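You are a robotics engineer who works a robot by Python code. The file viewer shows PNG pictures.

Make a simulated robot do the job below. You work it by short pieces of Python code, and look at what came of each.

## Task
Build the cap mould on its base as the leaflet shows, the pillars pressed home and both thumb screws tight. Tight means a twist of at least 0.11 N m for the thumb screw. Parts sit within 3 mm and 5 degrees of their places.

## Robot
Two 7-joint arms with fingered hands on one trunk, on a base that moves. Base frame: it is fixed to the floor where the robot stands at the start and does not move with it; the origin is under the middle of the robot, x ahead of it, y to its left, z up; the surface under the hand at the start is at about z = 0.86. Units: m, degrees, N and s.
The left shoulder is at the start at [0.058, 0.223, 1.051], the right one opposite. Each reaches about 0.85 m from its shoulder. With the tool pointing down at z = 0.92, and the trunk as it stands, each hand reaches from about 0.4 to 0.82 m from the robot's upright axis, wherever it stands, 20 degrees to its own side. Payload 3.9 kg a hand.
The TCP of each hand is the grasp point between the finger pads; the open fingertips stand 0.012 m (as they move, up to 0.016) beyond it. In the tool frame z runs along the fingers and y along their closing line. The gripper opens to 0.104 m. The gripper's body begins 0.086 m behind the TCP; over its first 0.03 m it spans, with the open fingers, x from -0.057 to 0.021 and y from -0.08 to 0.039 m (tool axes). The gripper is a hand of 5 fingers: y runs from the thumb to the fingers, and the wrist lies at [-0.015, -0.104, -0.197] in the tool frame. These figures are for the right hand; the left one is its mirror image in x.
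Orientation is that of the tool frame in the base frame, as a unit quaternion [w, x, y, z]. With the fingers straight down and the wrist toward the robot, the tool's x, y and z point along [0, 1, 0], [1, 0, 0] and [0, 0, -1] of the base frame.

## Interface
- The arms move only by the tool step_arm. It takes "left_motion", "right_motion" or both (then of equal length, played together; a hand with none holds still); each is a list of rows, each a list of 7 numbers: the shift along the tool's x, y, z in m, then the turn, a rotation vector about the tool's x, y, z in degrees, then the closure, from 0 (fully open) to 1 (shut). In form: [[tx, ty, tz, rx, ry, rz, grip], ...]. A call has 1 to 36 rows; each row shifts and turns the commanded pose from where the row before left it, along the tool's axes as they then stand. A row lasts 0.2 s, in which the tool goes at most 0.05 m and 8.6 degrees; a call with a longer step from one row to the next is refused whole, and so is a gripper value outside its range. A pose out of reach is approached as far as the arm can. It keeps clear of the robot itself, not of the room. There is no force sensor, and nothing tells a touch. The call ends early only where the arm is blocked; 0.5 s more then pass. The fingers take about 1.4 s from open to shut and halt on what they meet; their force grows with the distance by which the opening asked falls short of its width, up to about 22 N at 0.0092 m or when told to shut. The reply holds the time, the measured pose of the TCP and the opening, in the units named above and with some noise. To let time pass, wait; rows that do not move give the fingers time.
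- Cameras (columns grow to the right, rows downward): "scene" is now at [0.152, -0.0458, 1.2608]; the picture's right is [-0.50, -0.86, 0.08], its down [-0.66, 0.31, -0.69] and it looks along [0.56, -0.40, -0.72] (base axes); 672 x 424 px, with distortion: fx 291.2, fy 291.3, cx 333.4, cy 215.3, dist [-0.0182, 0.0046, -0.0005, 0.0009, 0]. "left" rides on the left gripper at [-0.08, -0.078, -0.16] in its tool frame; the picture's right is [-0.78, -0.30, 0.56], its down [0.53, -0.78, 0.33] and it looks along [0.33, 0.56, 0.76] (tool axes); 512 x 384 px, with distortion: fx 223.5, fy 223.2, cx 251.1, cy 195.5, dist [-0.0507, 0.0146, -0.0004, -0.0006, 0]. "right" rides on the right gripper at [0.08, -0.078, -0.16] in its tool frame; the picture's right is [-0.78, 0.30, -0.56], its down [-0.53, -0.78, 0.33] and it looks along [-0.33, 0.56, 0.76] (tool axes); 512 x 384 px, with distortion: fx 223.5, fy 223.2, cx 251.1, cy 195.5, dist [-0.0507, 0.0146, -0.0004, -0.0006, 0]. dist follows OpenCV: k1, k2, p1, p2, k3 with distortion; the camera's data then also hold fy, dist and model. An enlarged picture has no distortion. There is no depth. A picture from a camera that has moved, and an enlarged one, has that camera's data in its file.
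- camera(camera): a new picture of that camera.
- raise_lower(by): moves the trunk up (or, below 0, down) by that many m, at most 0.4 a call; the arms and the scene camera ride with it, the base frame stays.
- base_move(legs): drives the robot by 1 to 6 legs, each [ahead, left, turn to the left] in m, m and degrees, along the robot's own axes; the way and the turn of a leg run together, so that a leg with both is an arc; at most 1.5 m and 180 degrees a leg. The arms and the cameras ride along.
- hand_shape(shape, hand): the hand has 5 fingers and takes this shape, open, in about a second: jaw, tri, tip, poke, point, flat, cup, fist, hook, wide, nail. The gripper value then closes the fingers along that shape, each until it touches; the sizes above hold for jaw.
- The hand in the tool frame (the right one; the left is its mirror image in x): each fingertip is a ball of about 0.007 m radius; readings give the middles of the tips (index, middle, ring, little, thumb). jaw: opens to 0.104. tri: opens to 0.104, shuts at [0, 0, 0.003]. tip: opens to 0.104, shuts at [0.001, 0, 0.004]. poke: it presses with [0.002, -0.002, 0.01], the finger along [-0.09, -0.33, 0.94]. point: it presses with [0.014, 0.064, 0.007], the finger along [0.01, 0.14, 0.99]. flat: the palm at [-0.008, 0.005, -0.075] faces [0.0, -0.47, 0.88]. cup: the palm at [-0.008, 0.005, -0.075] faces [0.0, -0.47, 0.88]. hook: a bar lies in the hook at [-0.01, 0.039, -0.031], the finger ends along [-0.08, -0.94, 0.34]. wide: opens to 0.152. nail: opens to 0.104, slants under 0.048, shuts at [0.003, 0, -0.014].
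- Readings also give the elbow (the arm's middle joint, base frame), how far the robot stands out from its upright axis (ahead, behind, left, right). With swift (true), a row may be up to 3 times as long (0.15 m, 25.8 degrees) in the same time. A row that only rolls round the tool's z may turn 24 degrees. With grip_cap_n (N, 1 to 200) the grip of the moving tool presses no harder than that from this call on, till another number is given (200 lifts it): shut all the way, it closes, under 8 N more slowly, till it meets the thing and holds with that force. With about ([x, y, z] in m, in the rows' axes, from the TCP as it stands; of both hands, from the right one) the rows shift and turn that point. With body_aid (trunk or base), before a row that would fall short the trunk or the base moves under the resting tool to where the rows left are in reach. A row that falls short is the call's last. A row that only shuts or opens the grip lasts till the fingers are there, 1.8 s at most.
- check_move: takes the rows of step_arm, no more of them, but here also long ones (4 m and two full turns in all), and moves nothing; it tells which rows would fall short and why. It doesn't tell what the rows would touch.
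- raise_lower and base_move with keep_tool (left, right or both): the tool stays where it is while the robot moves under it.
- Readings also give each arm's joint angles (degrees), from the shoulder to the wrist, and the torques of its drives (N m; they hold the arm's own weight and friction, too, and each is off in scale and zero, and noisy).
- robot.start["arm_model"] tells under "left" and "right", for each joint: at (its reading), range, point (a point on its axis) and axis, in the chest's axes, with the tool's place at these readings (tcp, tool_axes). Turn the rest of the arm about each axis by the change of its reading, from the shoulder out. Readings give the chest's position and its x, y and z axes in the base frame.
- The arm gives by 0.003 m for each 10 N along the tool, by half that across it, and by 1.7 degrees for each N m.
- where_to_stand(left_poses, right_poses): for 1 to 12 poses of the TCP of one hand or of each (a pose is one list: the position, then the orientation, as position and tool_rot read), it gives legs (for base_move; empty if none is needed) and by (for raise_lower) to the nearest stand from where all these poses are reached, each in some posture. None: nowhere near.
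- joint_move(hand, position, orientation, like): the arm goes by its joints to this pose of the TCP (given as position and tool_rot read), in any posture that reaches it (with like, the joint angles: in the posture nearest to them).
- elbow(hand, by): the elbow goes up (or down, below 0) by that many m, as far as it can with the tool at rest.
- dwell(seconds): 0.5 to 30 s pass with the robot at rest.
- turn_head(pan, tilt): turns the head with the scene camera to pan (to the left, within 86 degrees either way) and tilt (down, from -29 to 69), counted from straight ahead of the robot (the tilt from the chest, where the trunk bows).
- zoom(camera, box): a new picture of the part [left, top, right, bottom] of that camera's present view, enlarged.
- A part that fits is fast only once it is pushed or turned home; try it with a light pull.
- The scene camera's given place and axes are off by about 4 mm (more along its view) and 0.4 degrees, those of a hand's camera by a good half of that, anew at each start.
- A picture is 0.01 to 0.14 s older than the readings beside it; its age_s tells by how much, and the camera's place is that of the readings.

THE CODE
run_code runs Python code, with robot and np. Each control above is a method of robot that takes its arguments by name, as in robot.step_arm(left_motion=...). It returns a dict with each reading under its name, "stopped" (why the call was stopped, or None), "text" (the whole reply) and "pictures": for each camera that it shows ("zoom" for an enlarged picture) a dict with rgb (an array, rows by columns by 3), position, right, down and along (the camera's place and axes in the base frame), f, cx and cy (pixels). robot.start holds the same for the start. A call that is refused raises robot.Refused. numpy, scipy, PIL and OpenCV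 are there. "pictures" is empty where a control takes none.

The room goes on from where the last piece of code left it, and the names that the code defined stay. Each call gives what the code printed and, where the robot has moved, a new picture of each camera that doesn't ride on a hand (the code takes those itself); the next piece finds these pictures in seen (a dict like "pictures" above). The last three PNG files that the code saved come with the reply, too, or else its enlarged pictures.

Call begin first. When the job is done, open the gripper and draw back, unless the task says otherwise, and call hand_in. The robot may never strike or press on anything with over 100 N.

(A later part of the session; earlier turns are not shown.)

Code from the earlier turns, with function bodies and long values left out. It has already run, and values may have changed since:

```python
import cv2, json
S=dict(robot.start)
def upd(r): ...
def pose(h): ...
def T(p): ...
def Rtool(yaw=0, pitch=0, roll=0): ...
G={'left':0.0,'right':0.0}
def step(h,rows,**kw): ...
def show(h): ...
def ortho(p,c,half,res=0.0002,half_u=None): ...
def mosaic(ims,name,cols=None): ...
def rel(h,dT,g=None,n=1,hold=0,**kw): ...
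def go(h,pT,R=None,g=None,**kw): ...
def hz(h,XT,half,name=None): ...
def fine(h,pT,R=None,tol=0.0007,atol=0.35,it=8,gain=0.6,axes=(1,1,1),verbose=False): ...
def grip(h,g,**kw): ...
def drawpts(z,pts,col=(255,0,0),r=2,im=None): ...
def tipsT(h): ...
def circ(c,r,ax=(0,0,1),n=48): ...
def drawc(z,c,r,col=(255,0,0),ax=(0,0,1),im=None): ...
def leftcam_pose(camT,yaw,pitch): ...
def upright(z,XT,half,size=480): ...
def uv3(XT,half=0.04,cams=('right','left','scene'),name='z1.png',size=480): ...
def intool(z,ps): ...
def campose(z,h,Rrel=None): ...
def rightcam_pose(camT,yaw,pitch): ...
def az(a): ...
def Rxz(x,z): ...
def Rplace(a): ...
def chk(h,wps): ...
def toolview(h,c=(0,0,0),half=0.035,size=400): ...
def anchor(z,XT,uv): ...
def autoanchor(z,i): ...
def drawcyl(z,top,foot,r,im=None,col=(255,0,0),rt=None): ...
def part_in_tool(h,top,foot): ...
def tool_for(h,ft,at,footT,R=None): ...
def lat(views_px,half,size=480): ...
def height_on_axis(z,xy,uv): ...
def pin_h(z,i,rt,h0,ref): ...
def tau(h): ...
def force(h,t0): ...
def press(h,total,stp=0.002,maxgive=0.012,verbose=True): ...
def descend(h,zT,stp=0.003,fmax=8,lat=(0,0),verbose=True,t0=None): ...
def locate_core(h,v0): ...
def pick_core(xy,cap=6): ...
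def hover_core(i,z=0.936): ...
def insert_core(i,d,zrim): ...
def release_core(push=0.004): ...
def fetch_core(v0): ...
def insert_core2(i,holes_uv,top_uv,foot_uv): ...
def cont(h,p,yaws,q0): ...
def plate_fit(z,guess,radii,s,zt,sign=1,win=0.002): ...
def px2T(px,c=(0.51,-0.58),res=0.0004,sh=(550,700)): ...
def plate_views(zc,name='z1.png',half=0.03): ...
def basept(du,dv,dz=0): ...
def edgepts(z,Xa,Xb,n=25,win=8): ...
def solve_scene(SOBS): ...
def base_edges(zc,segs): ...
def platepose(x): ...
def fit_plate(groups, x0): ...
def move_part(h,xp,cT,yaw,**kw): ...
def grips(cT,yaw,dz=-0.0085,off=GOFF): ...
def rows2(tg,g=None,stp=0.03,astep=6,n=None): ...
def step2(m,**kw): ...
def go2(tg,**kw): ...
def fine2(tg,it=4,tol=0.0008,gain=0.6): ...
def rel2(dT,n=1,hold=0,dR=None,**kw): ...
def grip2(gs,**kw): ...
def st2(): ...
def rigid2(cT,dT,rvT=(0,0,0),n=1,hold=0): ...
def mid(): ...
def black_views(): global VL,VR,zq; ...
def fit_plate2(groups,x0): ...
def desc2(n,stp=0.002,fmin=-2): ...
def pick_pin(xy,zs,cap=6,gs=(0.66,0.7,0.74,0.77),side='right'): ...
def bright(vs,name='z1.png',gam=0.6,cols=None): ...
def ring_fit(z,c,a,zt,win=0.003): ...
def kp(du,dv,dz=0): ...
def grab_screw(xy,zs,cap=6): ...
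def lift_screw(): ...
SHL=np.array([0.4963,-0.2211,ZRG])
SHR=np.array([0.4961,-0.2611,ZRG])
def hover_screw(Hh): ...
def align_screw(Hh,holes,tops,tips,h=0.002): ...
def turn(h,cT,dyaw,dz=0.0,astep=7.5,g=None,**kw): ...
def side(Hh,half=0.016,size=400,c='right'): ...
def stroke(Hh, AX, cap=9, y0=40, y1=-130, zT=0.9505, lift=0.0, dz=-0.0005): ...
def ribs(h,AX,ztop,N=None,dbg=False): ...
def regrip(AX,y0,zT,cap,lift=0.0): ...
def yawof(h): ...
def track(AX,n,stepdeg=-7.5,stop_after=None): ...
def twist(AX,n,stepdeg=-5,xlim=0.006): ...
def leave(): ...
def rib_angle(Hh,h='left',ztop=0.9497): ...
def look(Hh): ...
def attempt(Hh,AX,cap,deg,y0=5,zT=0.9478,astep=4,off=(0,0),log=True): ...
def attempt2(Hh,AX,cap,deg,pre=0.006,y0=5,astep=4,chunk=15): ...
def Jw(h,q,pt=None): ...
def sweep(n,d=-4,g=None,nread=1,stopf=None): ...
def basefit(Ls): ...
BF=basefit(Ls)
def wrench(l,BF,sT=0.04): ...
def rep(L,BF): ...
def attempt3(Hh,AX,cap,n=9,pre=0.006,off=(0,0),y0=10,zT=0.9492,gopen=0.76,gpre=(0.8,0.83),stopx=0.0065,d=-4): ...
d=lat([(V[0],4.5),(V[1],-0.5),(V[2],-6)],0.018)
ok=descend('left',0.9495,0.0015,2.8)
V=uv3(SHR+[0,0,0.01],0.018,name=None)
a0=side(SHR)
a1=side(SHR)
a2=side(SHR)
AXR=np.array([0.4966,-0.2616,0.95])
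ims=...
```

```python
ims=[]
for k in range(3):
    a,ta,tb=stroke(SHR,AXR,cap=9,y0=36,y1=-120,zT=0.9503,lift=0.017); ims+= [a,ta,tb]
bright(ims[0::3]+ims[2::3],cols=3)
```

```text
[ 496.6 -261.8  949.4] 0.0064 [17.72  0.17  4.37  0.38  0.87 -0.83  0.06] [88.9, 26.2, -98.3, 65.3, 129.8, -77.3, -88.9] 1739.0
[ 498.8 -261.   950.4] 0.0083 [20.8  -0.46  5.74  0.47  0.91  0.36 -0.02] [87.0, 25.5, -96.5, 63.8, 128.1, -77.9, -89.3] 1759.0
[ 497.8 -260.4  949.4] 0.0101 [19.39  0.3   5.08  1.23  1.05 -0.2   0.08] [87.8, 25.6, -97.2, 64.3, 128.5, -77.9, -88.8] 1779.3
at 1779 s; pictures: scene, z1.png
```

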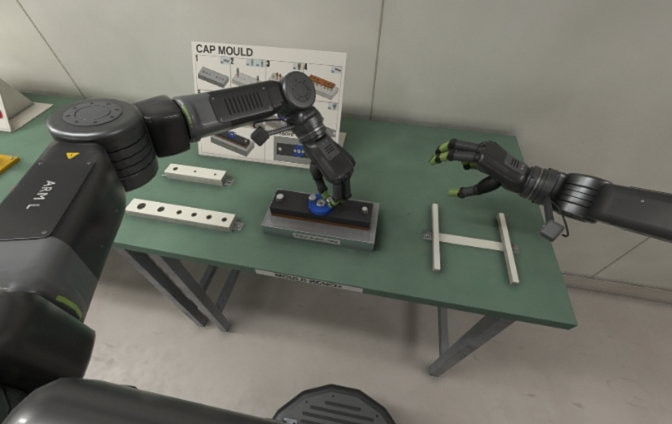

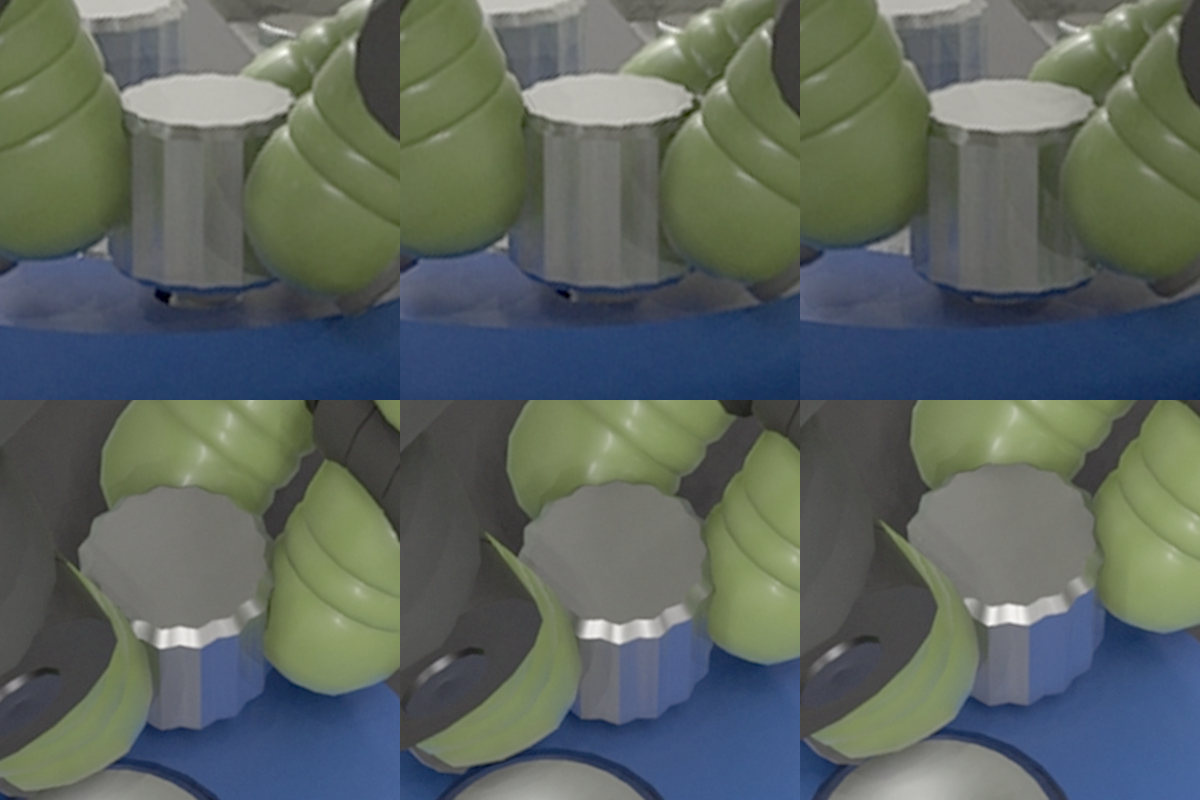

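```python
ims=[]
for k in range(2):
    a,ta,tb=stroke(SHR,AXR,cap=9,y0=36,y1=-120,zT=0.9498,lift=0.017); ims+= [a,ta,tb]
bright(ims,cols=3)
```

```text
[ 500.  -261.3  949.5] 0.0129 [18.73 -0.82  5.71  0.25  0.79  0.51 -0.16] [88.1, 26.0, -96.3, 64.5, 128.5, -78.3, -88.6] 1799.7
[ 497.  -259.3  951.4] 0.0042 [18.43  0.94  5.15 -0.35  0.59  0.08 -0.1 ] [87.3, 25.9, -96.4, 64.5, 127.9, -78.1, -88.9] 1819.3
at 1819 s; pictures: scene, z1.png
```

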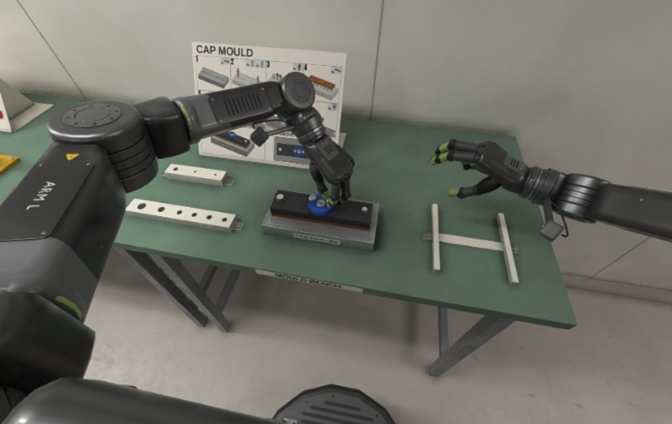

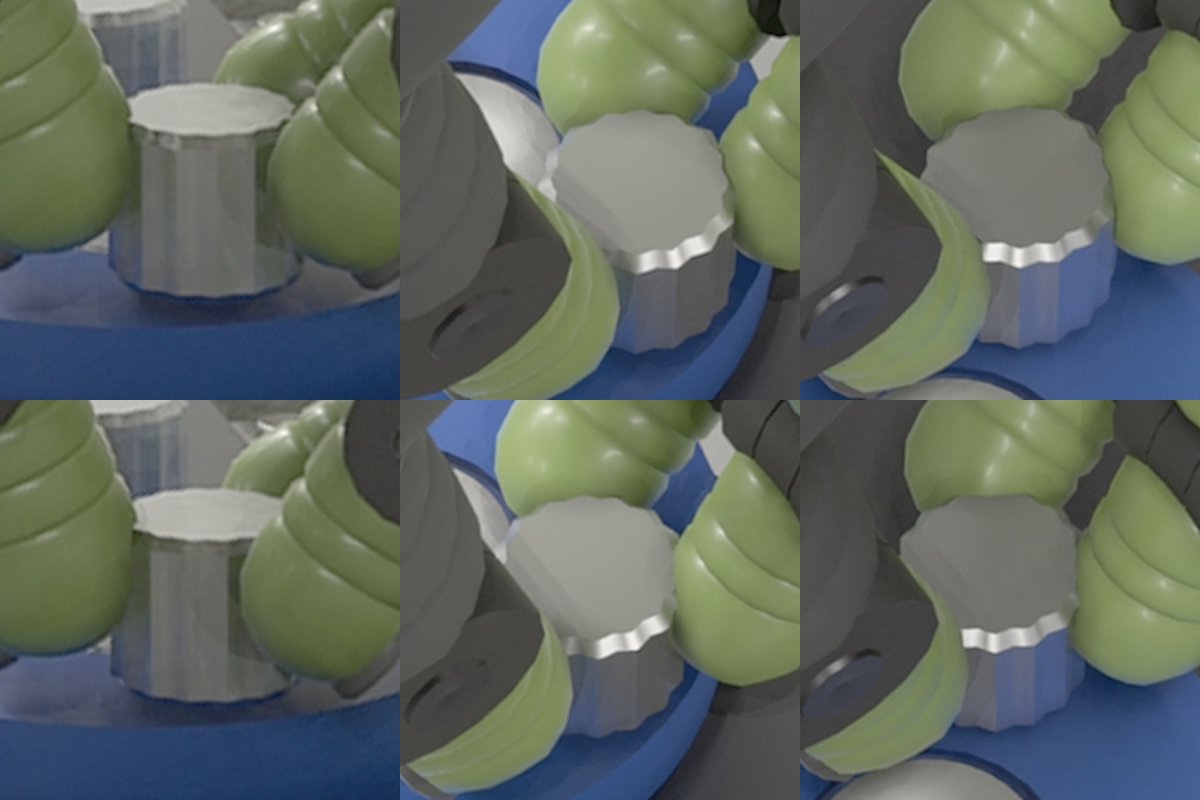

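```python
regrip(AXR,20,0.9495,11,lift=0.017)
ims=track(AXR,17,stop_after=2)
print(np.round(np.array(S['left_fingertips'])[[0,1,4]]*1000,1).tolist())
mosaic([cv2.resize(i,(280,280)) for i in ims[::2]],'z1.png',5)
```

```text
grip [ 495.2 -261.7  949.6] [[-0.0087, 0.0094, 0.004], [0.009, 0.0091, 0.0028], [0.0007, -0.0119, 0.0029]]
0 hand -7.5 screw -7.9 d -7.9 amp 0.056 tau [-1.19 -0.27 -0.08] gap 0.0055 [ 496.5 -262.4  948.8]
1 hand -15.2 screw -16.7 d -8.8 amp 0.057 tau [-1.4   0.01 -0.08] gap 0.0058 [ 496.7 -262.3  948.8]
2 hand -22.6 screw -23.3 d -6.6 amp 0.072 tau [-1.09  0.05 -0.12] gap 0.0058 [ 496.7 -262.1  948.7]
3 hand -30.0 screw -32.7 d -9.4 amp 0.07 tau [-1.09  0.35 -0.07] gap 0.0064 [ 494.8 -261.5  949.4]
4 hand -37.7 screw -40.3 d -7.5 amp 0.062 tau [-1.24  0.43 -0.01] gap 0.0066 [ 494.9 -261.1  949.5]
5 hand -45.3 screw -48.0 d -7.7 amp 0.06 tau [-1.07  0.72 -0.01] gap 0.0067 [ 495.2 -261.1  949.3]
6 hand -52.6 screw -55.2 d -7.2 amp 0.069 tau [-0.81  0.52 -0.13] gap 0.0068 [ 495.2 -261.   949.4]
7 hand -60.2 screw -63.0 d -7.8 amp 0.053 tau [-0.63  0.67 -0.19] gap 0.0068 [ 497.4 -260.5  949.1]
8 hand -67.7 screw -73.0 d -10.0 amp 0.048 tau [-0.32  1.25 -0.08] gap 0.0065 [ 497.5 -260.6  949.1]
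9 hand -75.1 screw -80.2 d -7.2 amp 0.038 tau [0.14 0.75 0.02] gap 0.0073 [ 497.5 -260.6  949. ]
10 hand -82.7 screw -89.8 d -9.6 amp 0.061 tau [0.65 0.56 0.01] gap 0.0063 [ 497.6 -260.6  949. ]
11 hand -90.1 screw -97.6 d -7.8 amp 0.059 tau [0.92 0.45 0.04] gap 0.0064 [ 497.7 -260.7  949. ]
12 hand -97.8 screw -104.4 d -6.8 amp 0.065 tau [1.2  0.1  0.11] gap 0.0072 [ 497.9 -260.7  948.9]
13 hand -105.4 screw -110.9 d -6.5 amp 0.067 tau [1.19 0.15 0.14] gap 0.0072 [ 498.1 -260.9  948.9]
14 hand -112.8 screw -116.4 d -5.5 amp 0.057 tau [1.15 0.07 0.  ] gap 0.0072 [ 498.6 -261.6  948. ]
15 hand -119.9 screw -123.4 d -7.0 amp 0.058 tau [1.11 0.02 0.04] gap 0.0072 [ 498.9 -262.   947.9]
16 hand -127.8 screw -130.0 d -6.6 amp 0.053 tau [ 1.11 -0.22  0.02] gap 0.0072 [ 498.2 -261.2  949.3]
[[-7.5, 10.9, 3.9], [8.4, 9.6, 3.3], [-0.4, -11.9, 3.3]]
at 1845 s; pictures: scene, z1.png
```

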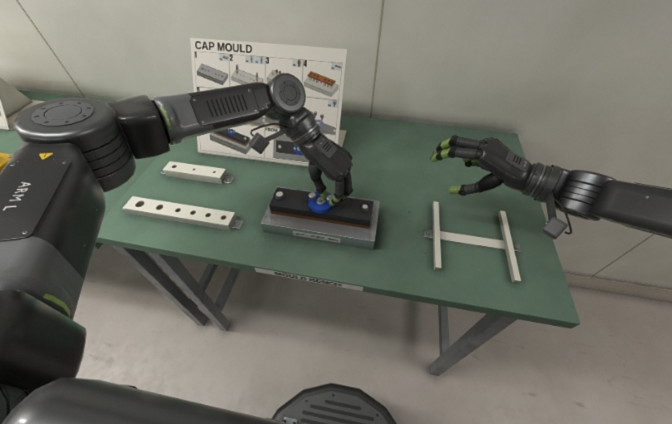

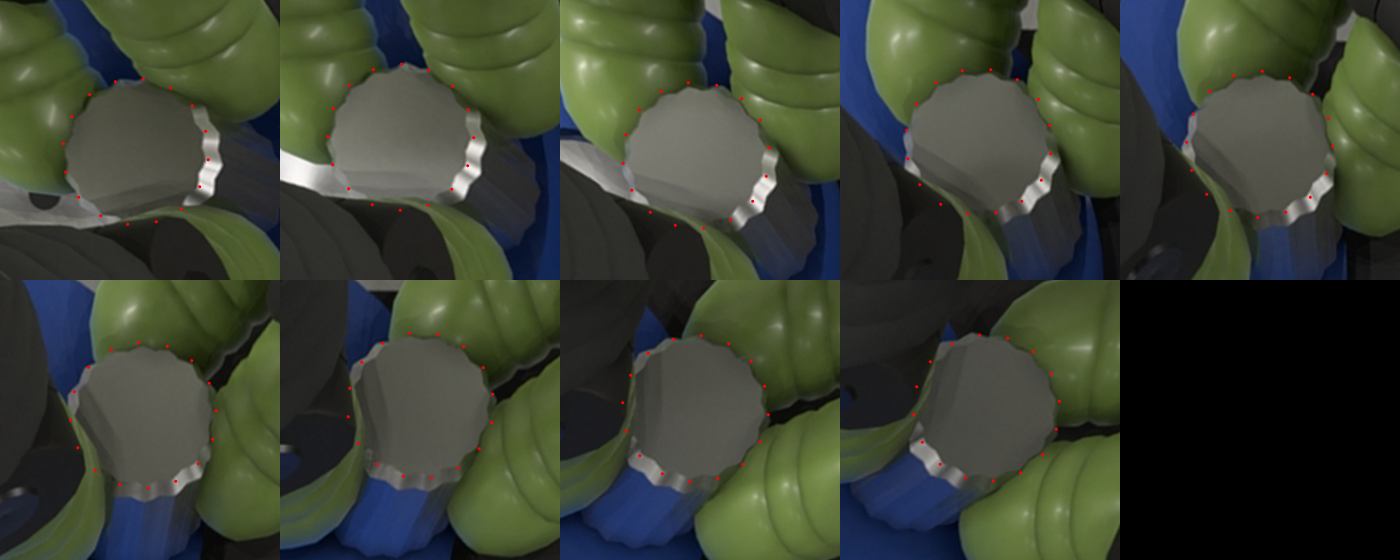

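```python
def track2(AX,n,stepdeg=-7.5,maxlag=14):
    ph0,amp,cc,im=ribs('left',AX,0.9500); tot=0; y0=yawof('left'); ims=[im]; best=0
    for k in range(n):
        p,R=pose('left'); rv=np.degrees(R.T@np.array([0,0,np.radians(stepdeg)]))
        step('left',[[0,0,0]+[float(x) for x in rv]+[G['left']],[0,0,0,0,0,0,G['left']]])
        ph,amp,cc,im=ribs('left',AX,0.9500); d=(ph-ph0-stepdeg/2+11.25)%22.5-11.25+stepdeg/2; ph0=ph; tot+=d; ims.append(im)
        lag=tot-(yawof('left')-y0); best=min(best,lag)
        print(k,'hand',round(yawof('left')-y0,1),'screw',round(tot,1),'d',round(d,1),'amp',round(amp,3),'tau',tau('left')[4:],np.round(np.array(S['left_fingertips'])[[0,1,4],0]*1000,1),np.round(T(pose('left')[0])*1000,1))
        if lag-best>maxlag or abs(S['left_fingertips'][4][0])>0.005: break
    return ims
regrip(AXR,20,0.9492,11,lift=0.017)
ims=track2(AXR,17)
mosaic([cv2.resize(i,(280,280)) for i in ims[::2]+ims[-1:]],'z1.png',5)
```

```text
grip [ 495.  -261.7  946.5] [[-0.0085, 0.0111, 0.0031], [0.0085, 0.0093, 0.0019], [-0.0002, -0.0122, 0.002]]
0 hand -7.1 screw -3.2 d -3.2 amp 0.059 tau [-1.28 -0.13 -0.1 ] [-9.2  8.5 -0.5] [ 494.6 -261.3  946.7]
1 hand -14.9 screw -8.3 d -5.1 amp 0.068 tau [-1.14  0.08 -0.11] [-9.2  8.5 -0.5] [ 494.3 -261.3  946. ]
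2 hand -22.0 screw -15.6 d -7.4 amp 0.051 tau [-1.11 -0.03 -0.13] [-9.2  8.5 -0.5] [ 494.4 -261.   946.2]
3 hand -29.9 screw -23.6 d -8.0 amp 0.054 tau [-1.13  0.47 -0.06] [-9.2  8.5 -0.5] [ 494.7 -260.9  946.1]
4 hand -37.3 screw -31.6 d -8.0 amp 0.066 tau [-1.06  0.56 -0.1 ] [-9.2  8.5 -0.5] [ 494.9 -261.6  947.4]
5 hand -44.8 screw -40.9 d -9.3 amp 0.062 tau [-1.05  0.88 -0.01] [-9.   8.5  0.2] [ 495.3 -261.6  947.3]
6 hand -52.3 screw -49.1 d -8.2 amp 0.072 tau [-0.6   0.99 -0.1 ] [-9.   8.5  0.2] [ 495.3 -261.5  947.2]
7 hand -59.9 screw -55.8 d -6.7 amp 0.066 tau [-0.58  1.18 -0.14] [-9.5  8.5  0.2] [ 495.6 -260.7  947.8]
8 hand -67.3 screw -63.2 d -7.3 amp 0.056 tau [-0.14  1.4  -0.07] [-9.5  8.5 -1.8] [ 495.8 -260.4  947.8]
9 hand -74.6 screw -69.1 d -5.9 amp 0.062 tau [ 0.17  1.32 -0.03] [-9.5  8.5 -0.5] [ 496.  -260.3  947.8]
10 hand -82.3 screw -75.7 d -6.7 amp 0.067 tau [ 0.2   1.13 -0.11] [-9.5  8.5 -0.5] [ 496.6 -260.3  949.2]
11 hand -89.9 screw -81.5 d -5.7 amp 0.067 tau [ 0.44  0.94 -0.07] [-9.5  8.5 -0.5] [ 496.9 -260.2  949.2]
12 hand -97.2 screw -87.0 d -5.6 amp 0.073 tau [ 0.85  0.76 -0.06] [-7.7  8.5 -0.5] [ 497.1 -260.5  949.4]
13 hand -104.8 screw -92.8 d -5.8 amp 0.088 tau [ 1.01  0.27 -0.07] [-8.9  8.5 -0.5] [ 497.7 -259.8  948.4]
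14 hand -112.5 screw -99.1 d -6.2 amp 0.069 tau [ 1.18  0.29 -0.04] [-8.9  9.7 -0.5] [ 498.  -259.9  948.4]
15 hand -119.6 screw -105.5 d -6.4 amp 0.069 tau [ 1.36 -0.07 -0.05] [-8.9  9.7 -0.5] [ 498.4 -259.5  947.8]
at 1867 s; pictures: scene, z1.png
```

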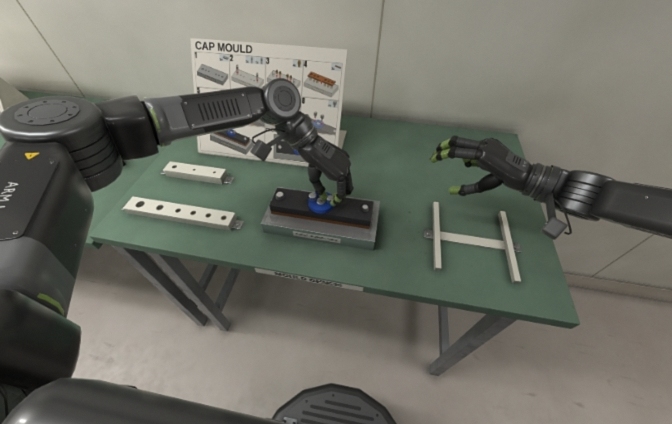

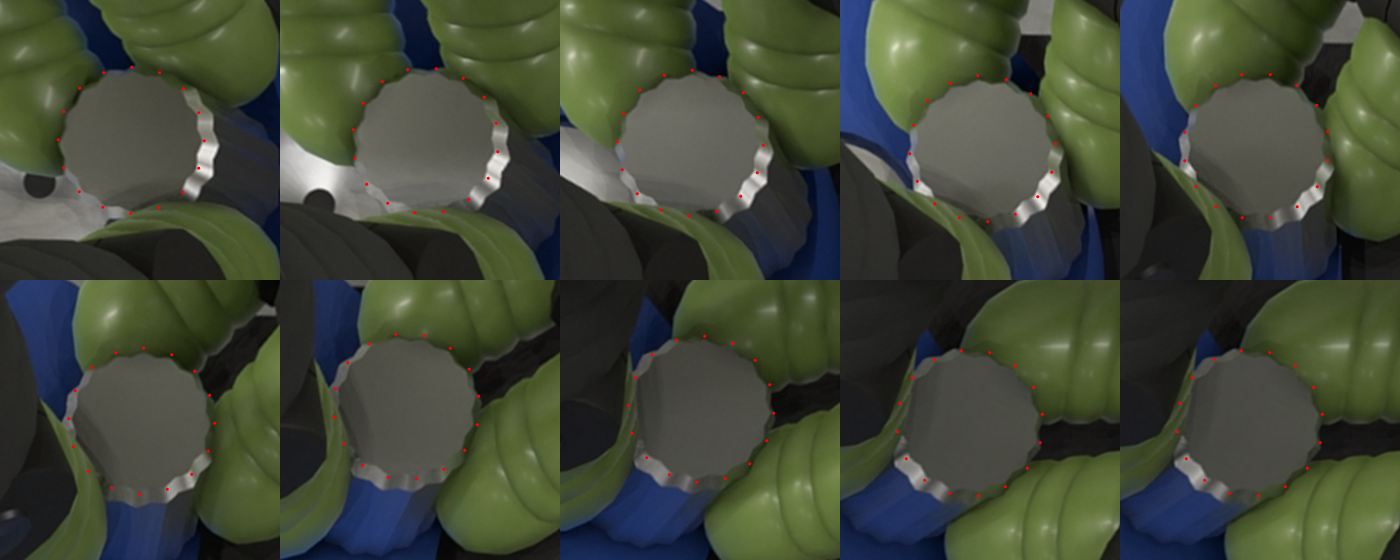

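```python
leave()
go('left',[AXR[0],AXR[1],0.985],Rtool(-50),astep=8); go('left',[AXR[0],AXR[1],1.01],Rtool(0),g=0.5,astep=8)
upd(robot.hand_shape(shape='tip',hand='left')); G['left']=0.0; grip('left',0.7)
LsR=[]
for r_ in range(2):
    go('left',[AXR[0],AXR[1],0.974],Rtool(18),g=0.74); go('left',[AXR[0],AXR[1],0.974],Rtool(10),g=0.74)
    LsR.append(sweep(13,nread=2))
BFR=basefit(LsR)
print(np.round(np.std([l['t']-np.polyval(BFR,l['yaw']) for L in LsR for l in L],0),3))
a0=look(SHR)
L,ims=attempt3(SHR,AXR,200,n=9,pre=0.003,off=(0.0,0.0),stopx=0.0055); rep(L,BFR)
a=look(SHR); mosaic(ims+[cv2.resize(a[3],(400,400))],'z1.png')
```

```text
[0.307 0.35  0.153 0.22  0.034 0.035 0.017]
rib angle 7.4 [-0.29 -1.5   7.44  7.68] 4.65
   9.8 [ 497.1 -262.9  949. ] tips [ -1.7  11.    2.6   8.2  -2.9 -58.9  -1.3 -12.2   1.3] F [-2.   1.8 -3.4] T [-0.004 -0.025 -0.003] +- 0.03 d567 [ 0.61 -0.31 -0.12]
   5.9 [ 497.  -262.7  949. ] tips [ -1.7  11.    2.6   8.2  -2.9 -58.9  -1.3 -12.2   1.3] F [-1.   0.8 -3.9] T [-0.013 -0.032 -0.067] +- 0.03 d567 [ 0.42 -0.05 -0.11]
   2.2 [ 497.1 -262.3  949. ] tips [ -1.7  11.    2.6   8.2  -2.9 -58.9  -1.9 -12.2   1.8] F [-0.6  0.2 -4. ] T [-0.016 -0.034 -0.081] +- 0.03 d567 [ 0.34  0.06 -0.09]
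  -1.8 [ 496.3 -262.7  948.3] tips [ -1.7  11.    2.6   8.2  -2.9 -58.9  -1.9 -12.2   1.8] F [-0.2 -1.1 -4.7] T [-0.019 -0.029 -0.071] +- 0.03 d567 [ 0.33  0.31 -0.04]
  -6.1 [ 496.  -262.6  948.2] tips [ -0.9  11.6   3.1   8.2  -2.9 -58.9  -1.9 -12.2   1.8] F [-0.2 -2.5 -5.1] T [-0.021 -0.002 -0.097] +- 0.03 d567 [ 0.41  0.61 -0.02]
  -9.8 [ 496.1 -262.5  948.2] tips [ -0.9  11.6   3.1   8.2  -2.9 -58.9  -1.9 -12.2   1.8] F [-0.9 -0.5 -4.8] T [-0.015 -0.009 -0.104] +- 0.03 d567 [ 0.44  0.15 -0.1 ]
 -14.0 [ 496.1 -262.5  948.2] tips [ -0.9  11.6   3.1   8.2  -2.9 -58.9  -1.9 -12.2   1.8] F [-0.8 -0.6 -4.5] T [-0.018 -0.006 -0.129] +- 0.03 d567 [ 0.37  0.15 -0.11]
 -17.7 [ 496.1 -262.7  948.2] tips [ -1.6  10.7   2.8   8.2  -2.9 -58.9  -1.4 -12.    2.1] F [ 0.4 -0.6 -5.1] T [-0.006 -0.012 -0.1  ] +- 0.03 d567 [ 0.21  0.02 -0.1 ]
 -22.0 [ 496.1 -262.8  948.3] tips [ -1.6  10.7   2.8   8.2  -2.9 -58.9  -1.4 -12.    2.1] F [-0.1 -0.4 -4.2] T [-0.021  0.005 -0.141] +- 0.031 d567 [ 0.21  0.03 -0.12]
 -25.8 [ 496.1 -263.1  948.1] tips [ -1.6  10.7   2.8   8.2  -2.9 -58.9  -1.4 -12.    2.1] F [-0.5 -0.2 -5.3] T [-0.016  0.008 -0.185] +- 0.032 d567 [ 0.28 -0.09 -0.18]
rib angle 9.1 [ 0.97 -0.17  9.08  6.79] 3.87
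at 1933 s; pictures: scene, z1.png
```

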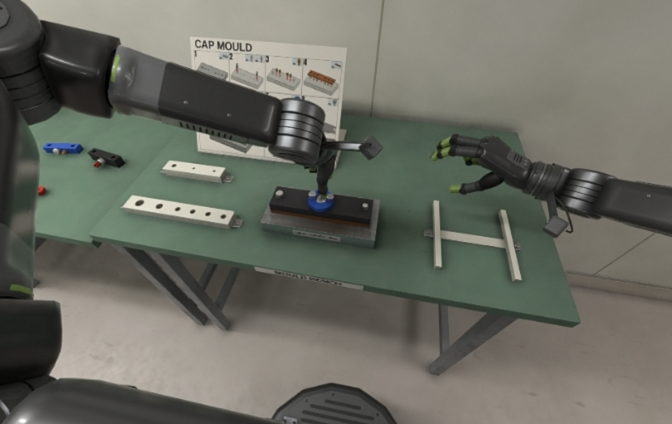

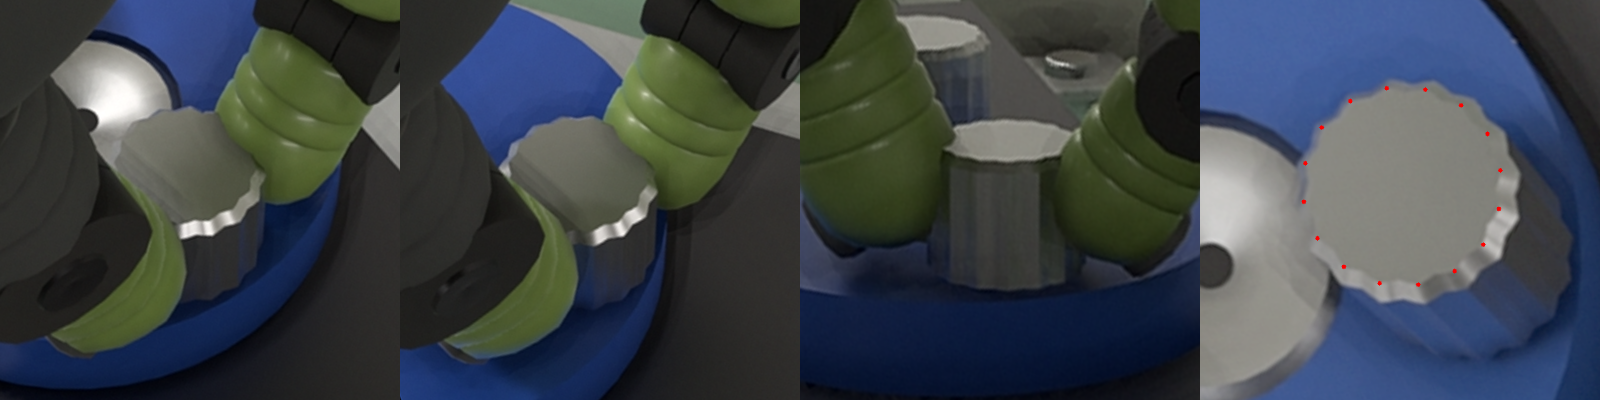

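```python
L,ims=attempt3(SHR,AXR,200,n=8,pre=0.003,off=(0.0,0.0003),stopx=0.0055); rep(L,BFR)
a=look(SHR); mosaic(ims+[cv2.resize(a[3],(400,400))],'z1.png')
```

```text
10.1 [ 498.8 -261.9  948.7] tips [ -2.2  11.3   2.6   7.3  -2.5 -58.4   0.  -11.5   1.5] F [ 0.5 -0.3 -4. ] T [ 0.007 -0.029 -0.007] +- 0.03 d567 [ 0.21  0.1  -0.02]
   6.2 [ 498.7 -261.4  948.6] tips [ -0.8  12.5   2.1   7.3  -2.5 -58.4  -0.8 -11.9   2.2] F [ 0.  -0.6 -4.1] T [-0.013 -0.025 -0.049] +- 0.03 d567 [ 0.28  0.21 -0.04]
   2.2 [ 498.2 -262.   948.4] tips [ -1.1  10.8   3.3   7.3  -2.5 -58.4  -1.8 -11.4   2. ] F [ 2.5 -0.6 -5.1] T [-0.01  -0.019 -0.056] +- 0.03 d567 [-0.02  0.13 -0.02]
  -1.8 [ 498.2 -261.8  948.3] tips [ -1.1  10.8   3.3   7.3  -2.5 -58.4  -2.9 -12.    1.6] F [ 2.1 -2.7 -5.3] T [-0.011 -0.022 -0.098] +- 0.03 d567 [0.01 0.57 0.01]
  -5.4 [ 498.4 -261.5  948.4] tips [ -0.6  11.1   2.6   7.3  -2.5 -58.4  -2.9 -12.    1.6] F [ 1.6 -2.2 -5.2] T [-0.013 -0.016 -0.122] +- 0.03 d567 [ 0.1   0.48 -0.04]
  -9.7 [ 498.4 -261.6  948.4] tips [ -0.6  10.8   3.3   7.3  -2.5 -58.4  -2.9 -12.    1.6] F [ 2.  -2.4 -5. ] T [-0.012 -0.024 -0.16 ] +- 0.03 d567 [-0.03  0.48 -0.06]
 -13.6 [ 498.7 -261.8  948.6] tips [ -0.9  11.4   2.8   7.3  -2.5 -58.4  -2.9 -12.    1.6] F [ 2.2 -2.5 -6. ] T [-0.     0.001 -0.156] +- 0.03 d567 [ 0.06  0.4  -0.08]
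 -17.7 [ 496.1 -264.9  949.2] tips [ -2.1  10.8   3.    7.3  -2.5 -58.4   1.  -12.2   1.6] F [ 3.1  3.  -3.2] T [ 0.008 -0.028 -0.131] +- 0.033 d567 [-0.42 -0.81 -0.24]
 -22.2 [ 494.2 -267.3  947.9] tips [ -0.7   8.6   1.5   7.3  -2.5 -58.4   3.2 -10.8   1.4] F [ 3.6  6.7 -3. ] T [-0.024  0.008 -0.148] +- 0.036 d567 [-0.51 -1.47 -0.39]
rib angle 0.2 [ 1.03 -1.29 22.67  7.25] 3.93
at 1958 s; pictures: scene, z1.png
```

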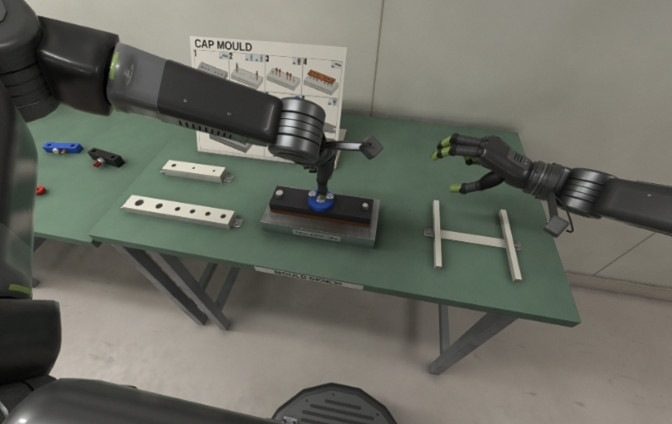

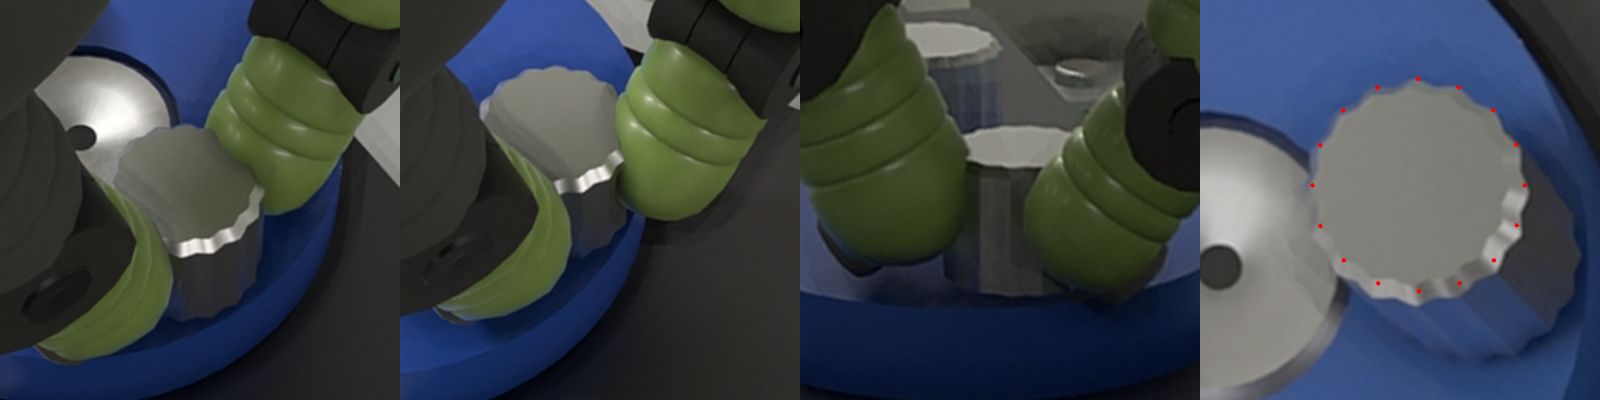

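```python
def attempt4(Hh,c,BF,n=8,pre=0.003,y0=10,zT=0.9492,tmax=0.22):
    c=np.array(c[:2]); gopen=0.76
    go('left',[c[0],c[1],0.968],Rtool(y0+5),g=gopen); fine('left',[c[0],c[1],0.968],Rtool(y0+3),it=2,tol=0.001,gain=0.5)
    go('left',[c[0],c[1],zT+0.002],Rtool(y0),stp=0.005); fine('left',[c[0],c[1],zT],Rtool(y0),it=5,tol=0.0008,gain=0.45)
    step('left',[[0,0,0,0,0,0,g] for g in (0.8,0.83)],grip_cap_n=6); grip('left',1.0,grip_cap_n=6)
    rel('left',[0,0,-pre],n=3,hold=1)
    step('left',[[0,0,0,0,0,0,1.0]]*5,grip_cap_n=200)
    L=sweep(1,d=0,nread=2); t0=toolview('left',(0,0,0.004),0.02,400); p0=L[0]['p']; x0=L[0]['tips'][4][0]
    L+=sweep(n,d=-4,nread=3,stopf=lambda l:abs(l['tips'][4][0]-x0)>0.0055 or l['p'][2]>0.9528 or abs(l['p'][1]-p0[1])>0.0025 or wrench(l,BF)[0][5]<-tmax)
    tv=toolview('left',(0,0,0.004),0.02,400); sv=side(Hh,0.02)
    step('left',[[0,0,0,0,0,0,1.0]]*2,grip_cap_n=6); rel('left',[0,0,pre-0.001],n=2)
    step('left',[[0,0,0,0,0,0,g] for g in (0.9,0.84,0.8,gopen,gopen-.02,gopen-.02)]); rel('left',[0,0,0.022],n=3)
    return L,[t0,tv,sv]
L,ims=attempt4(SHR,[0.4964,-0.2605],BFR); rep(L,BFR)
a=look(SHR); mosaic(ims+[cv2.resize(a[3],(400,400))],'z1.png')
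```

```text
10.1 [ 496.5 -260.7  947.9] tips [ -0.9   9.6   3.6   8.6  -1.8 -58.8   0.1 -11.8   2.1] F [ 0.3 -1.5 -3.2] T [ 0.002 -0.023 -0.005] +- 0.03 d567 [0.18 0.36 0.03]
   6.2 [ 496.6 -260.3  947.9] tips [ -1.5  11.3   2.4   8.6  -1.8 -58.8  -1.2 -12.3   2.3] F [ 0.5 -2.6 -3.1] T [-0.006 -0.021 -0.068] +- 0.03 d567 [0.1  0.63 0.03]
   2.2 [ 496.5 -260.6  947.9] tips [ -0.5  11.9   4.4   8.6  -1.8 -58.8  -1.2 -12.3   2.3] F [-1.4 -2.1 -2.6] T [-0.006 -0.023 -0.073] +- 0.03 d567 [ 0.35  0.57 -0.01]
  -1.9 [ 496.6 -261.   947.9] tips [ -0.5  11.9   4.4   8.6  -1.8 -58.8  -1.2 -12.3   2.3] F [ 0.3 -2.6 -3.4] T [-0.005 -0.008 -0.072] +- 0.03 d567 [0.18 0.62 0.02]
  -5.7 [ 496.8 -260.9  947.9] tips [ -0.5  11.9   4.4   8.6  -1.8 -58.8  -2.3 -12.4   2.1] F [ 1.2 -2.6 -5. ] T [-0.01  -0.011 -0.105] +- 0.03 d567 [ 0.15  0.55 -0.01]
  -9.9 [ 496.8 -260.6  947.8] tips [ -0.5  11.9   4.4   8.6  -1.8 -58.8  -1.7 -12.7   2. ] F [ 0.6 -2.6 -5.1] T [-0.006 -0.013 -0.166] +- 0.031 d567 [ 0.2   0.56 -0.07]
 -13.9 [ 496.9 -260.6  947.9] tips [ -0.5  11.9   4.4   8.6  -1.8 -58.8  -1.7 -12.7   2. ] F [ 0.1 -2.3 -3.5] T [-0.006 -0.025 -0.157] +- 0.031 d567 [ 0.12  0.51 -0.06]
 -17.4 [ 497.  -260.8  947.9] tips [ -0.5  11.9   4.4   8.6  -1.8 -58.8  -1.7 -11.5   1.9] F [-0.2 -1.5 -3.4] T [-0.018 -0.002 -0.186] +- 0.031 d567 [ 0.18  0.37 -0.11]
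 -21.6 [ 497.8 -260.8  947.7] tips [ -0.5  11.9   4.4   8.6  -1.8 -58.8  -1.  -11.2   2.1] F [-0.3 -0.3 -2.7] T [-0.013 -0.01  -0.207] +- 0.031 d567 [ 0.08  0.1  -0.17]
rib angle 11.5 [-1.2  -0.51 11.49  7.69] 4.46
at 1984 s; pictures: scene, z1.png
```

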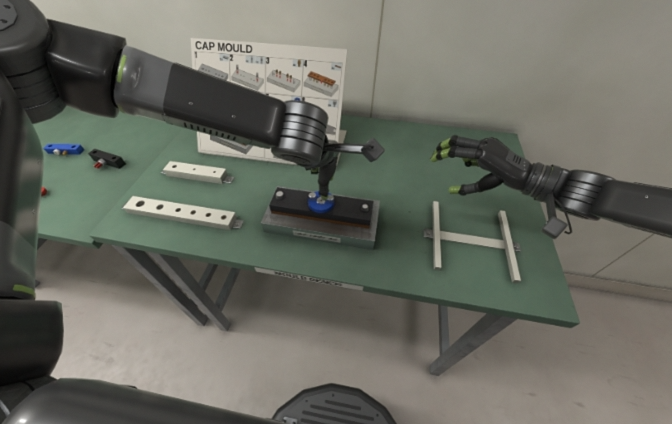

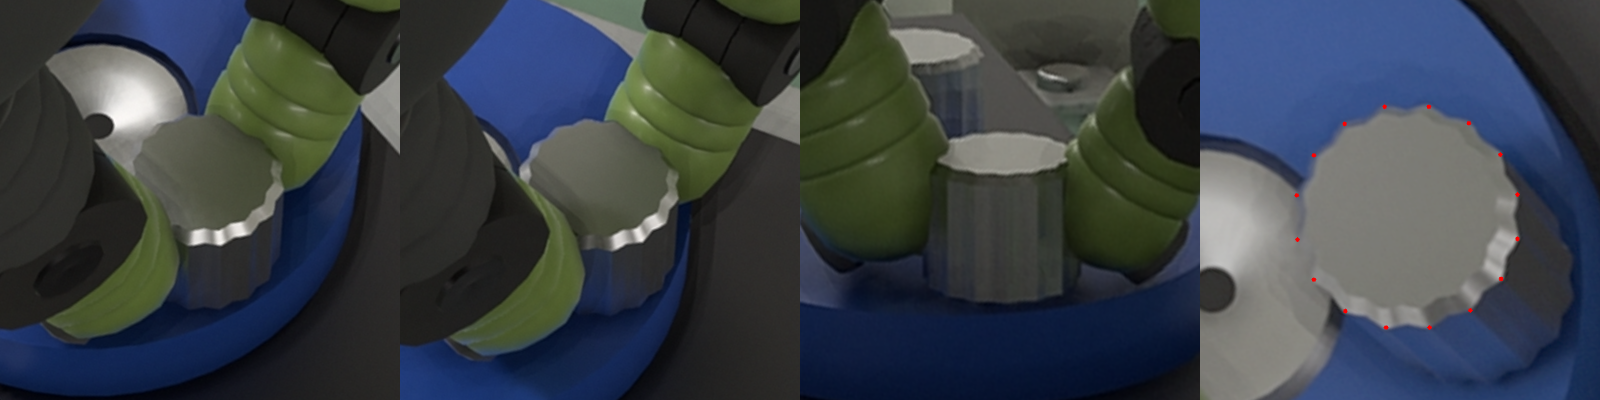

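```python
a0=look(SHL)
L,ims=attempt4(SHL,[0.4964,-0.2203],BF,n=6,tmax=0.19); rep(L,BF)
a=look(SHL); mosaic(ims+[cv2.resize(a[3],(400,400))],'z1.png')
```

```text
rib angle 7.1 [ 0.3  -2.89  7.13  7.36] 3.96
   9.9 [ 496.7 -216.9  948.8] tips [ -1.5  11.    3.2   7.8  -2.7 -58.1  -0.9 -11.1   2.2] F [ 3.2 -1.9 -7. ] T [0.023 0.04  0.049] +- 0.03 d567 [0.22 0.41 0.07]
   6.2 [ 496.8 -216.7  948.8] tips [ -1.8  10.8   3.3   7.8  -2.7 -58.1  -0.9 -10.7   1.8] F [ 2.7 -2.3 -7.1] T [ 0.008  0.046 -0.006] +- 0.03 d567 [0.29 0.53 0.03]
   2.4 [ 496.9 -216.3  948.7] tips [ -1.8  10.8   3.3   7.8  -2.7 -58.1  -0.9 -10.7   1.8] F [ 3.6 -3.9 -8. ] T [ 0.008  0.034 -0.011] +- 0.03 d567 [0.23 0.78 0.09]
  -1.6 [ 495.5 -215.9  948. ] tips [ -1.8  10.8   3.3   7.8  -2.7 -58.1  -1.6 -11.    2.4] F [ 1.6 -5.6 -7.5] T [ 0.014  0.029 -0.06 ] +- 0.031 d567 [0.49 1.15 0.08]
  -5.2 [ 495.7 -215.8  948.1] tips [ -1.8  10.8   3.3   7.8  -2.7 -58.1  -2.  -11.2   1.7] F [ 1.1 -5.4 -6.9] T [-0.004  0.044 -0.092] +- 0.031 d567 [0.56 1.18 0.06]
  -9.5 [ 500.6 -216.   946.4] tips [ -2.2   8.7   1.5   8.1  -2.2 -58.4   4.6   1.7  -2.5] F [-0.9 -5.5 -6.1] T [ 0.004  0.026 -0.066] +- 0.032 d567 [0.77 1.09 0.08]
 -13.4 [ 500.8 -216.   946.6] tips [ -2.2   8.7   1.5   8.1  -2.2 -58.4   4.6   1.7  -2.5] F [-9.  -5.3 -3.2] T [ 0.002  0.011 -0.051] +- 0.033 d567 [1.71 1.23 0.1 ]
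rib angle 7.2 [-0.4  -1.49  7.25  6.77] 3.88
at 2011 s; pictures: scene, z1.png
```

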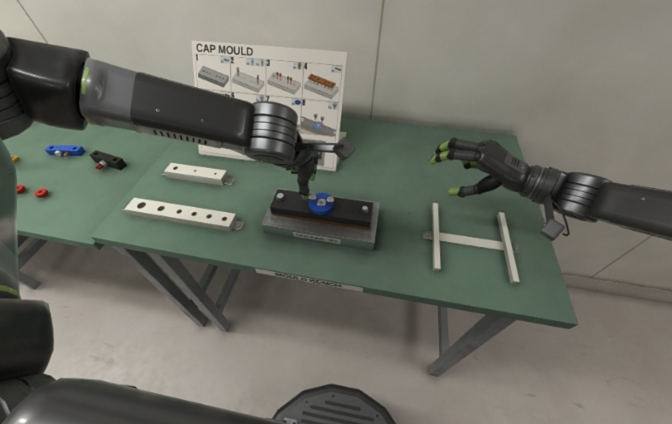

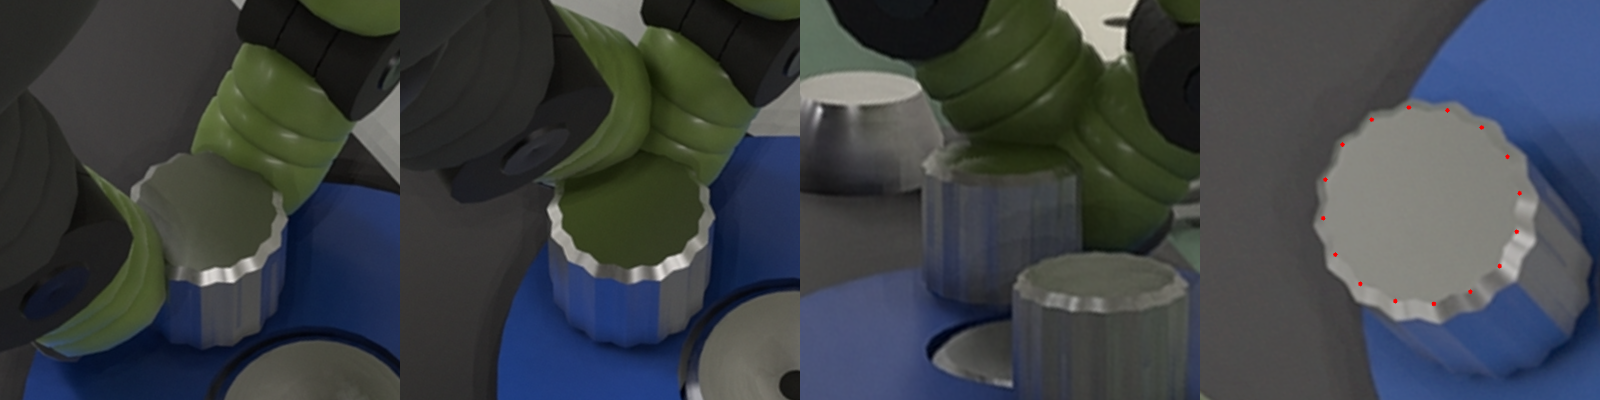

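```python
def attempt5(Hh,c,BF,n=8,pre=0.003,y0=10,zT=0.9492,tmax=0.22):
    c=np.array(c[:2]); gopen=0.74
    go('left',[c[0],c[1],0.968],Rtool(y0+5),g=gopen); fine('left',[c[0],c[1],0.968],Rtool(y0+3),it=3,tol=0.001,gain=0.5)
    go('left',[c[0],c[1],zT+0.002],Rtool(y0),stp=0.005)
    for k in range(6):
        fine('left',[c[0],c[1],zT],Rtool(y0),it=2,tol=0.0008,gain=0.35); upd(robot.dwell(seconds=0.5))
        e=T(pose('left')[0])-[c[0],c[1],zT]; print('e',np.round(e*1000,1))
        if abs(e[1])<0.0008 and abs(e[0])<0.0012 and abs(e[2])<0.0012: break
    else:
        rel('left',[0,0,0.022],n=3); raise RuntimeError('not centred')
    step('left',[[0,0,0,0,0,0,g] for g in (0.77,0.8,0.83)],grip_cap_n=6); grip('left',1.0,grip_cap_n=6)
    rel('left',[0,0,-pre],n=3,hold=1); print('gripped at',np.round(T(pose('left')[0])*1000,1))
    L=[]; t0=toolview('left',(0,0,0.004),0.02,400)
    if abs(T(pose('left')[0])[1]-c[1])<0.0018:
        step('left',[[0,0,0,0,0,0,1.0]]*5,grip_cap_n=200)
        L=sweep(1,d=0,nread=2); p0=L[0]['p']; x0=L[0]['tips'][4][0]
        L+=sweep(n,d=-4,nread=3,stopf=lambda l:abs(l['tips'][4][0]-x0)>0.005 or l['p'][2]>0.9528 or abs(l['p'][1]-p0[1])>0.002 or wrench(l,BF)[0][5]<-tmax)
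    tv=toolview('left',(0,0,0.004),0.02,400); sv=side(Hh,0.02)
    step('left',[[0,0,0,0,0,0,1.0]]*2,grip_cap_n=6); rel('left',[0,0,pre-0.001],n=2)
    step('left',[[0,0,0,0,0,0,g] for g in (0.9,0.84,0.8,0.76,gopen,gopen)]); rel('left',[0,0,0.022],n=3)
    return L,[t0,tv,sv]
L,ims=attempt5(SHL,[0.4964,-0.2210],BF,n=7,tmax=0.2); rep(L,BF)
a=look(SHL); mosaic(ims+[cv2.resize(a[3],(400,400))],'z1.png')
```

```text
e [-0.6 -0.1  1.2]
gripped at [ 495.8 -221.   949.8]
   9.8 [ 495.6 -220.6  949.5] tips [ -1.6  12.3   3.2   8.9  -3.  -58.7  -0.1 -12.5   1.4] F [ 2.1 -0.9 -5.5] T [0.02  0.028 0.062] +- 0.029 d567 [0.23 0.18 0.05]
   6.2 [ 495.6 -220.2  948.8] tips [ -1.6  12.3   3.2   8.9  -3.  -58.7  -0.1 -12.5   1.4] F [ 2.  -1.7 -4.8] T [ 0.01   0.029 -0.002] +- 0.03 d567 [0.16 0.37 0.03]
   2.3 [ 495.8 -219.8  948.8] tips [ -1.6  12.3   3.2   8.9  -3.  -58.7  -1.  -12.    1.6] F [ 2.6 -3.1 -5. ] T [ 0.004  0.042 -0.014] +- 0.03 d567 [0.12 0.66 0.08]
  -1.8 [ 496.  -219.4  947.7] tips [ -1.6  12.3   3.2   9.2  -2.2 -59.2  -2.3 -11.5   1.9] F [ 2.2 -3.6 -4.6] T [ 0.004  0.036 -0.04 ] +- 0.03 d567 [0.15 0.74 0.07]
  -5.7 [ 495.8 -219.   948. ] tips [ -1.6  12.3   3.2   9.2  -2.2 -59.2  -2.1 -10.5   2. ] F [ 0.9 -3.2 -5. ] T [ 0.003  0.025 -0.088] +- 0.03 d567 [0.33 0.67 0.  ]
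  -9.3 [ 495.8 -218.7  948. ] tips [ -1.6  12.3   3.2   9.2  -2.2 -59.2  -2.1 -10.8   1.6] F [ 0.6 -3.5 -4.6] T [-0.001  0.025 -0.112] +- 0.031 d567 [0.34 0.74 0.  ]
 -13.4 [ 497.  -218.9  948.4] tips [ -1.6  12.3   3.2   9.2  -2.2 -59.2  -2.3 -10.6   2.5] F [-0.  -2.  -4.3] T [-0.003  0.041 -0.157] +- 0.031 d567 [ 0.39  0.42 -0.09]
 -17.8 [ 497.1 -219.2  948.2] tips [ -1.6  12.3   3.2   9.2  -2.2 -59.2  -2.3 -10.6   2.5] F [ 1.4 -1.5 -4.5] T [-0.003  0.02  -0.163] +- 0.031 d567 [ 0.1   0.21 -0.11]
rib angle 7.1 [-0.03 -1.64  7.05  7.1 ] 3.82
at 2036 s; pictures: scene, z1.png
```

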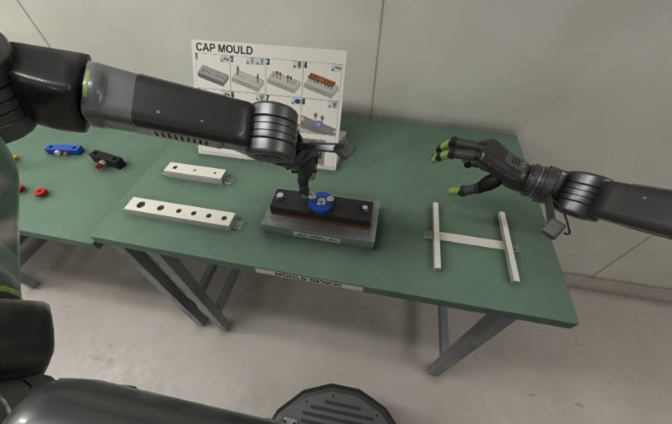

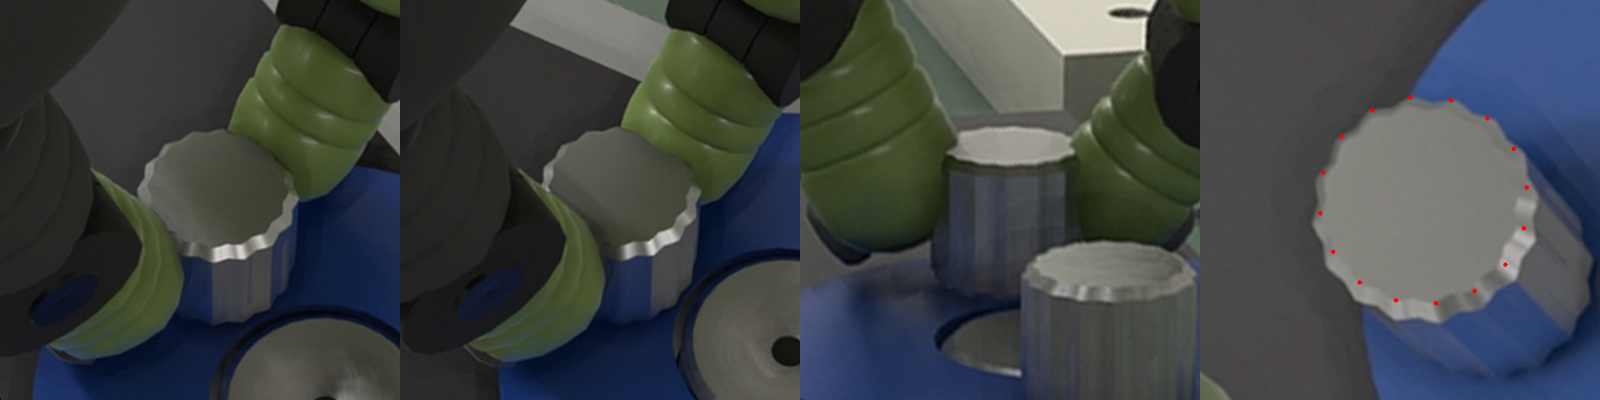

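```python
go('left',[0.4963,-0.2215,1.05],Rtool(0),g=0.3,stp=0.02)
top=hz('left',[0.4967,-0.2415,0.926],0.13)
o=ortho(top,[0.4967,-0.2415,0.9257],0.13,0.0003)
go('left',[0.47,0.02,1.08],Rtool(0),g=0.0,stp=0.03)
upd(robot.dwell(seconds=1.0))
Hm=np.array([0.4967,-0.2415,0.91])
vs=[upright(hz('scene',Hm,0.15),Hm,0.135,860),upright(hz('right',Hm,0.12),Hm,0.11,860)]
mosaic([(255*(v_['rgb']/255.)**0.7) for v_ in vs],'z1.png')
from PIL import Image
Image.fromarray((255*(np.clip(o,0,255)/255.)**0.7).astype(np.uint8)).save('z2.png')
r=robot.zoom(camera='scene',box=[180,25,360,175]); Image.fromarray(np.asarray(r['pictures']['zoom']['rgb']).astype(np.uint8)).resize((1200,1000),Image.BICUBIC).save('z3.png')
```

```text
at 2046 s; pictures: scene, z1.png, z2.png, z3.png
```

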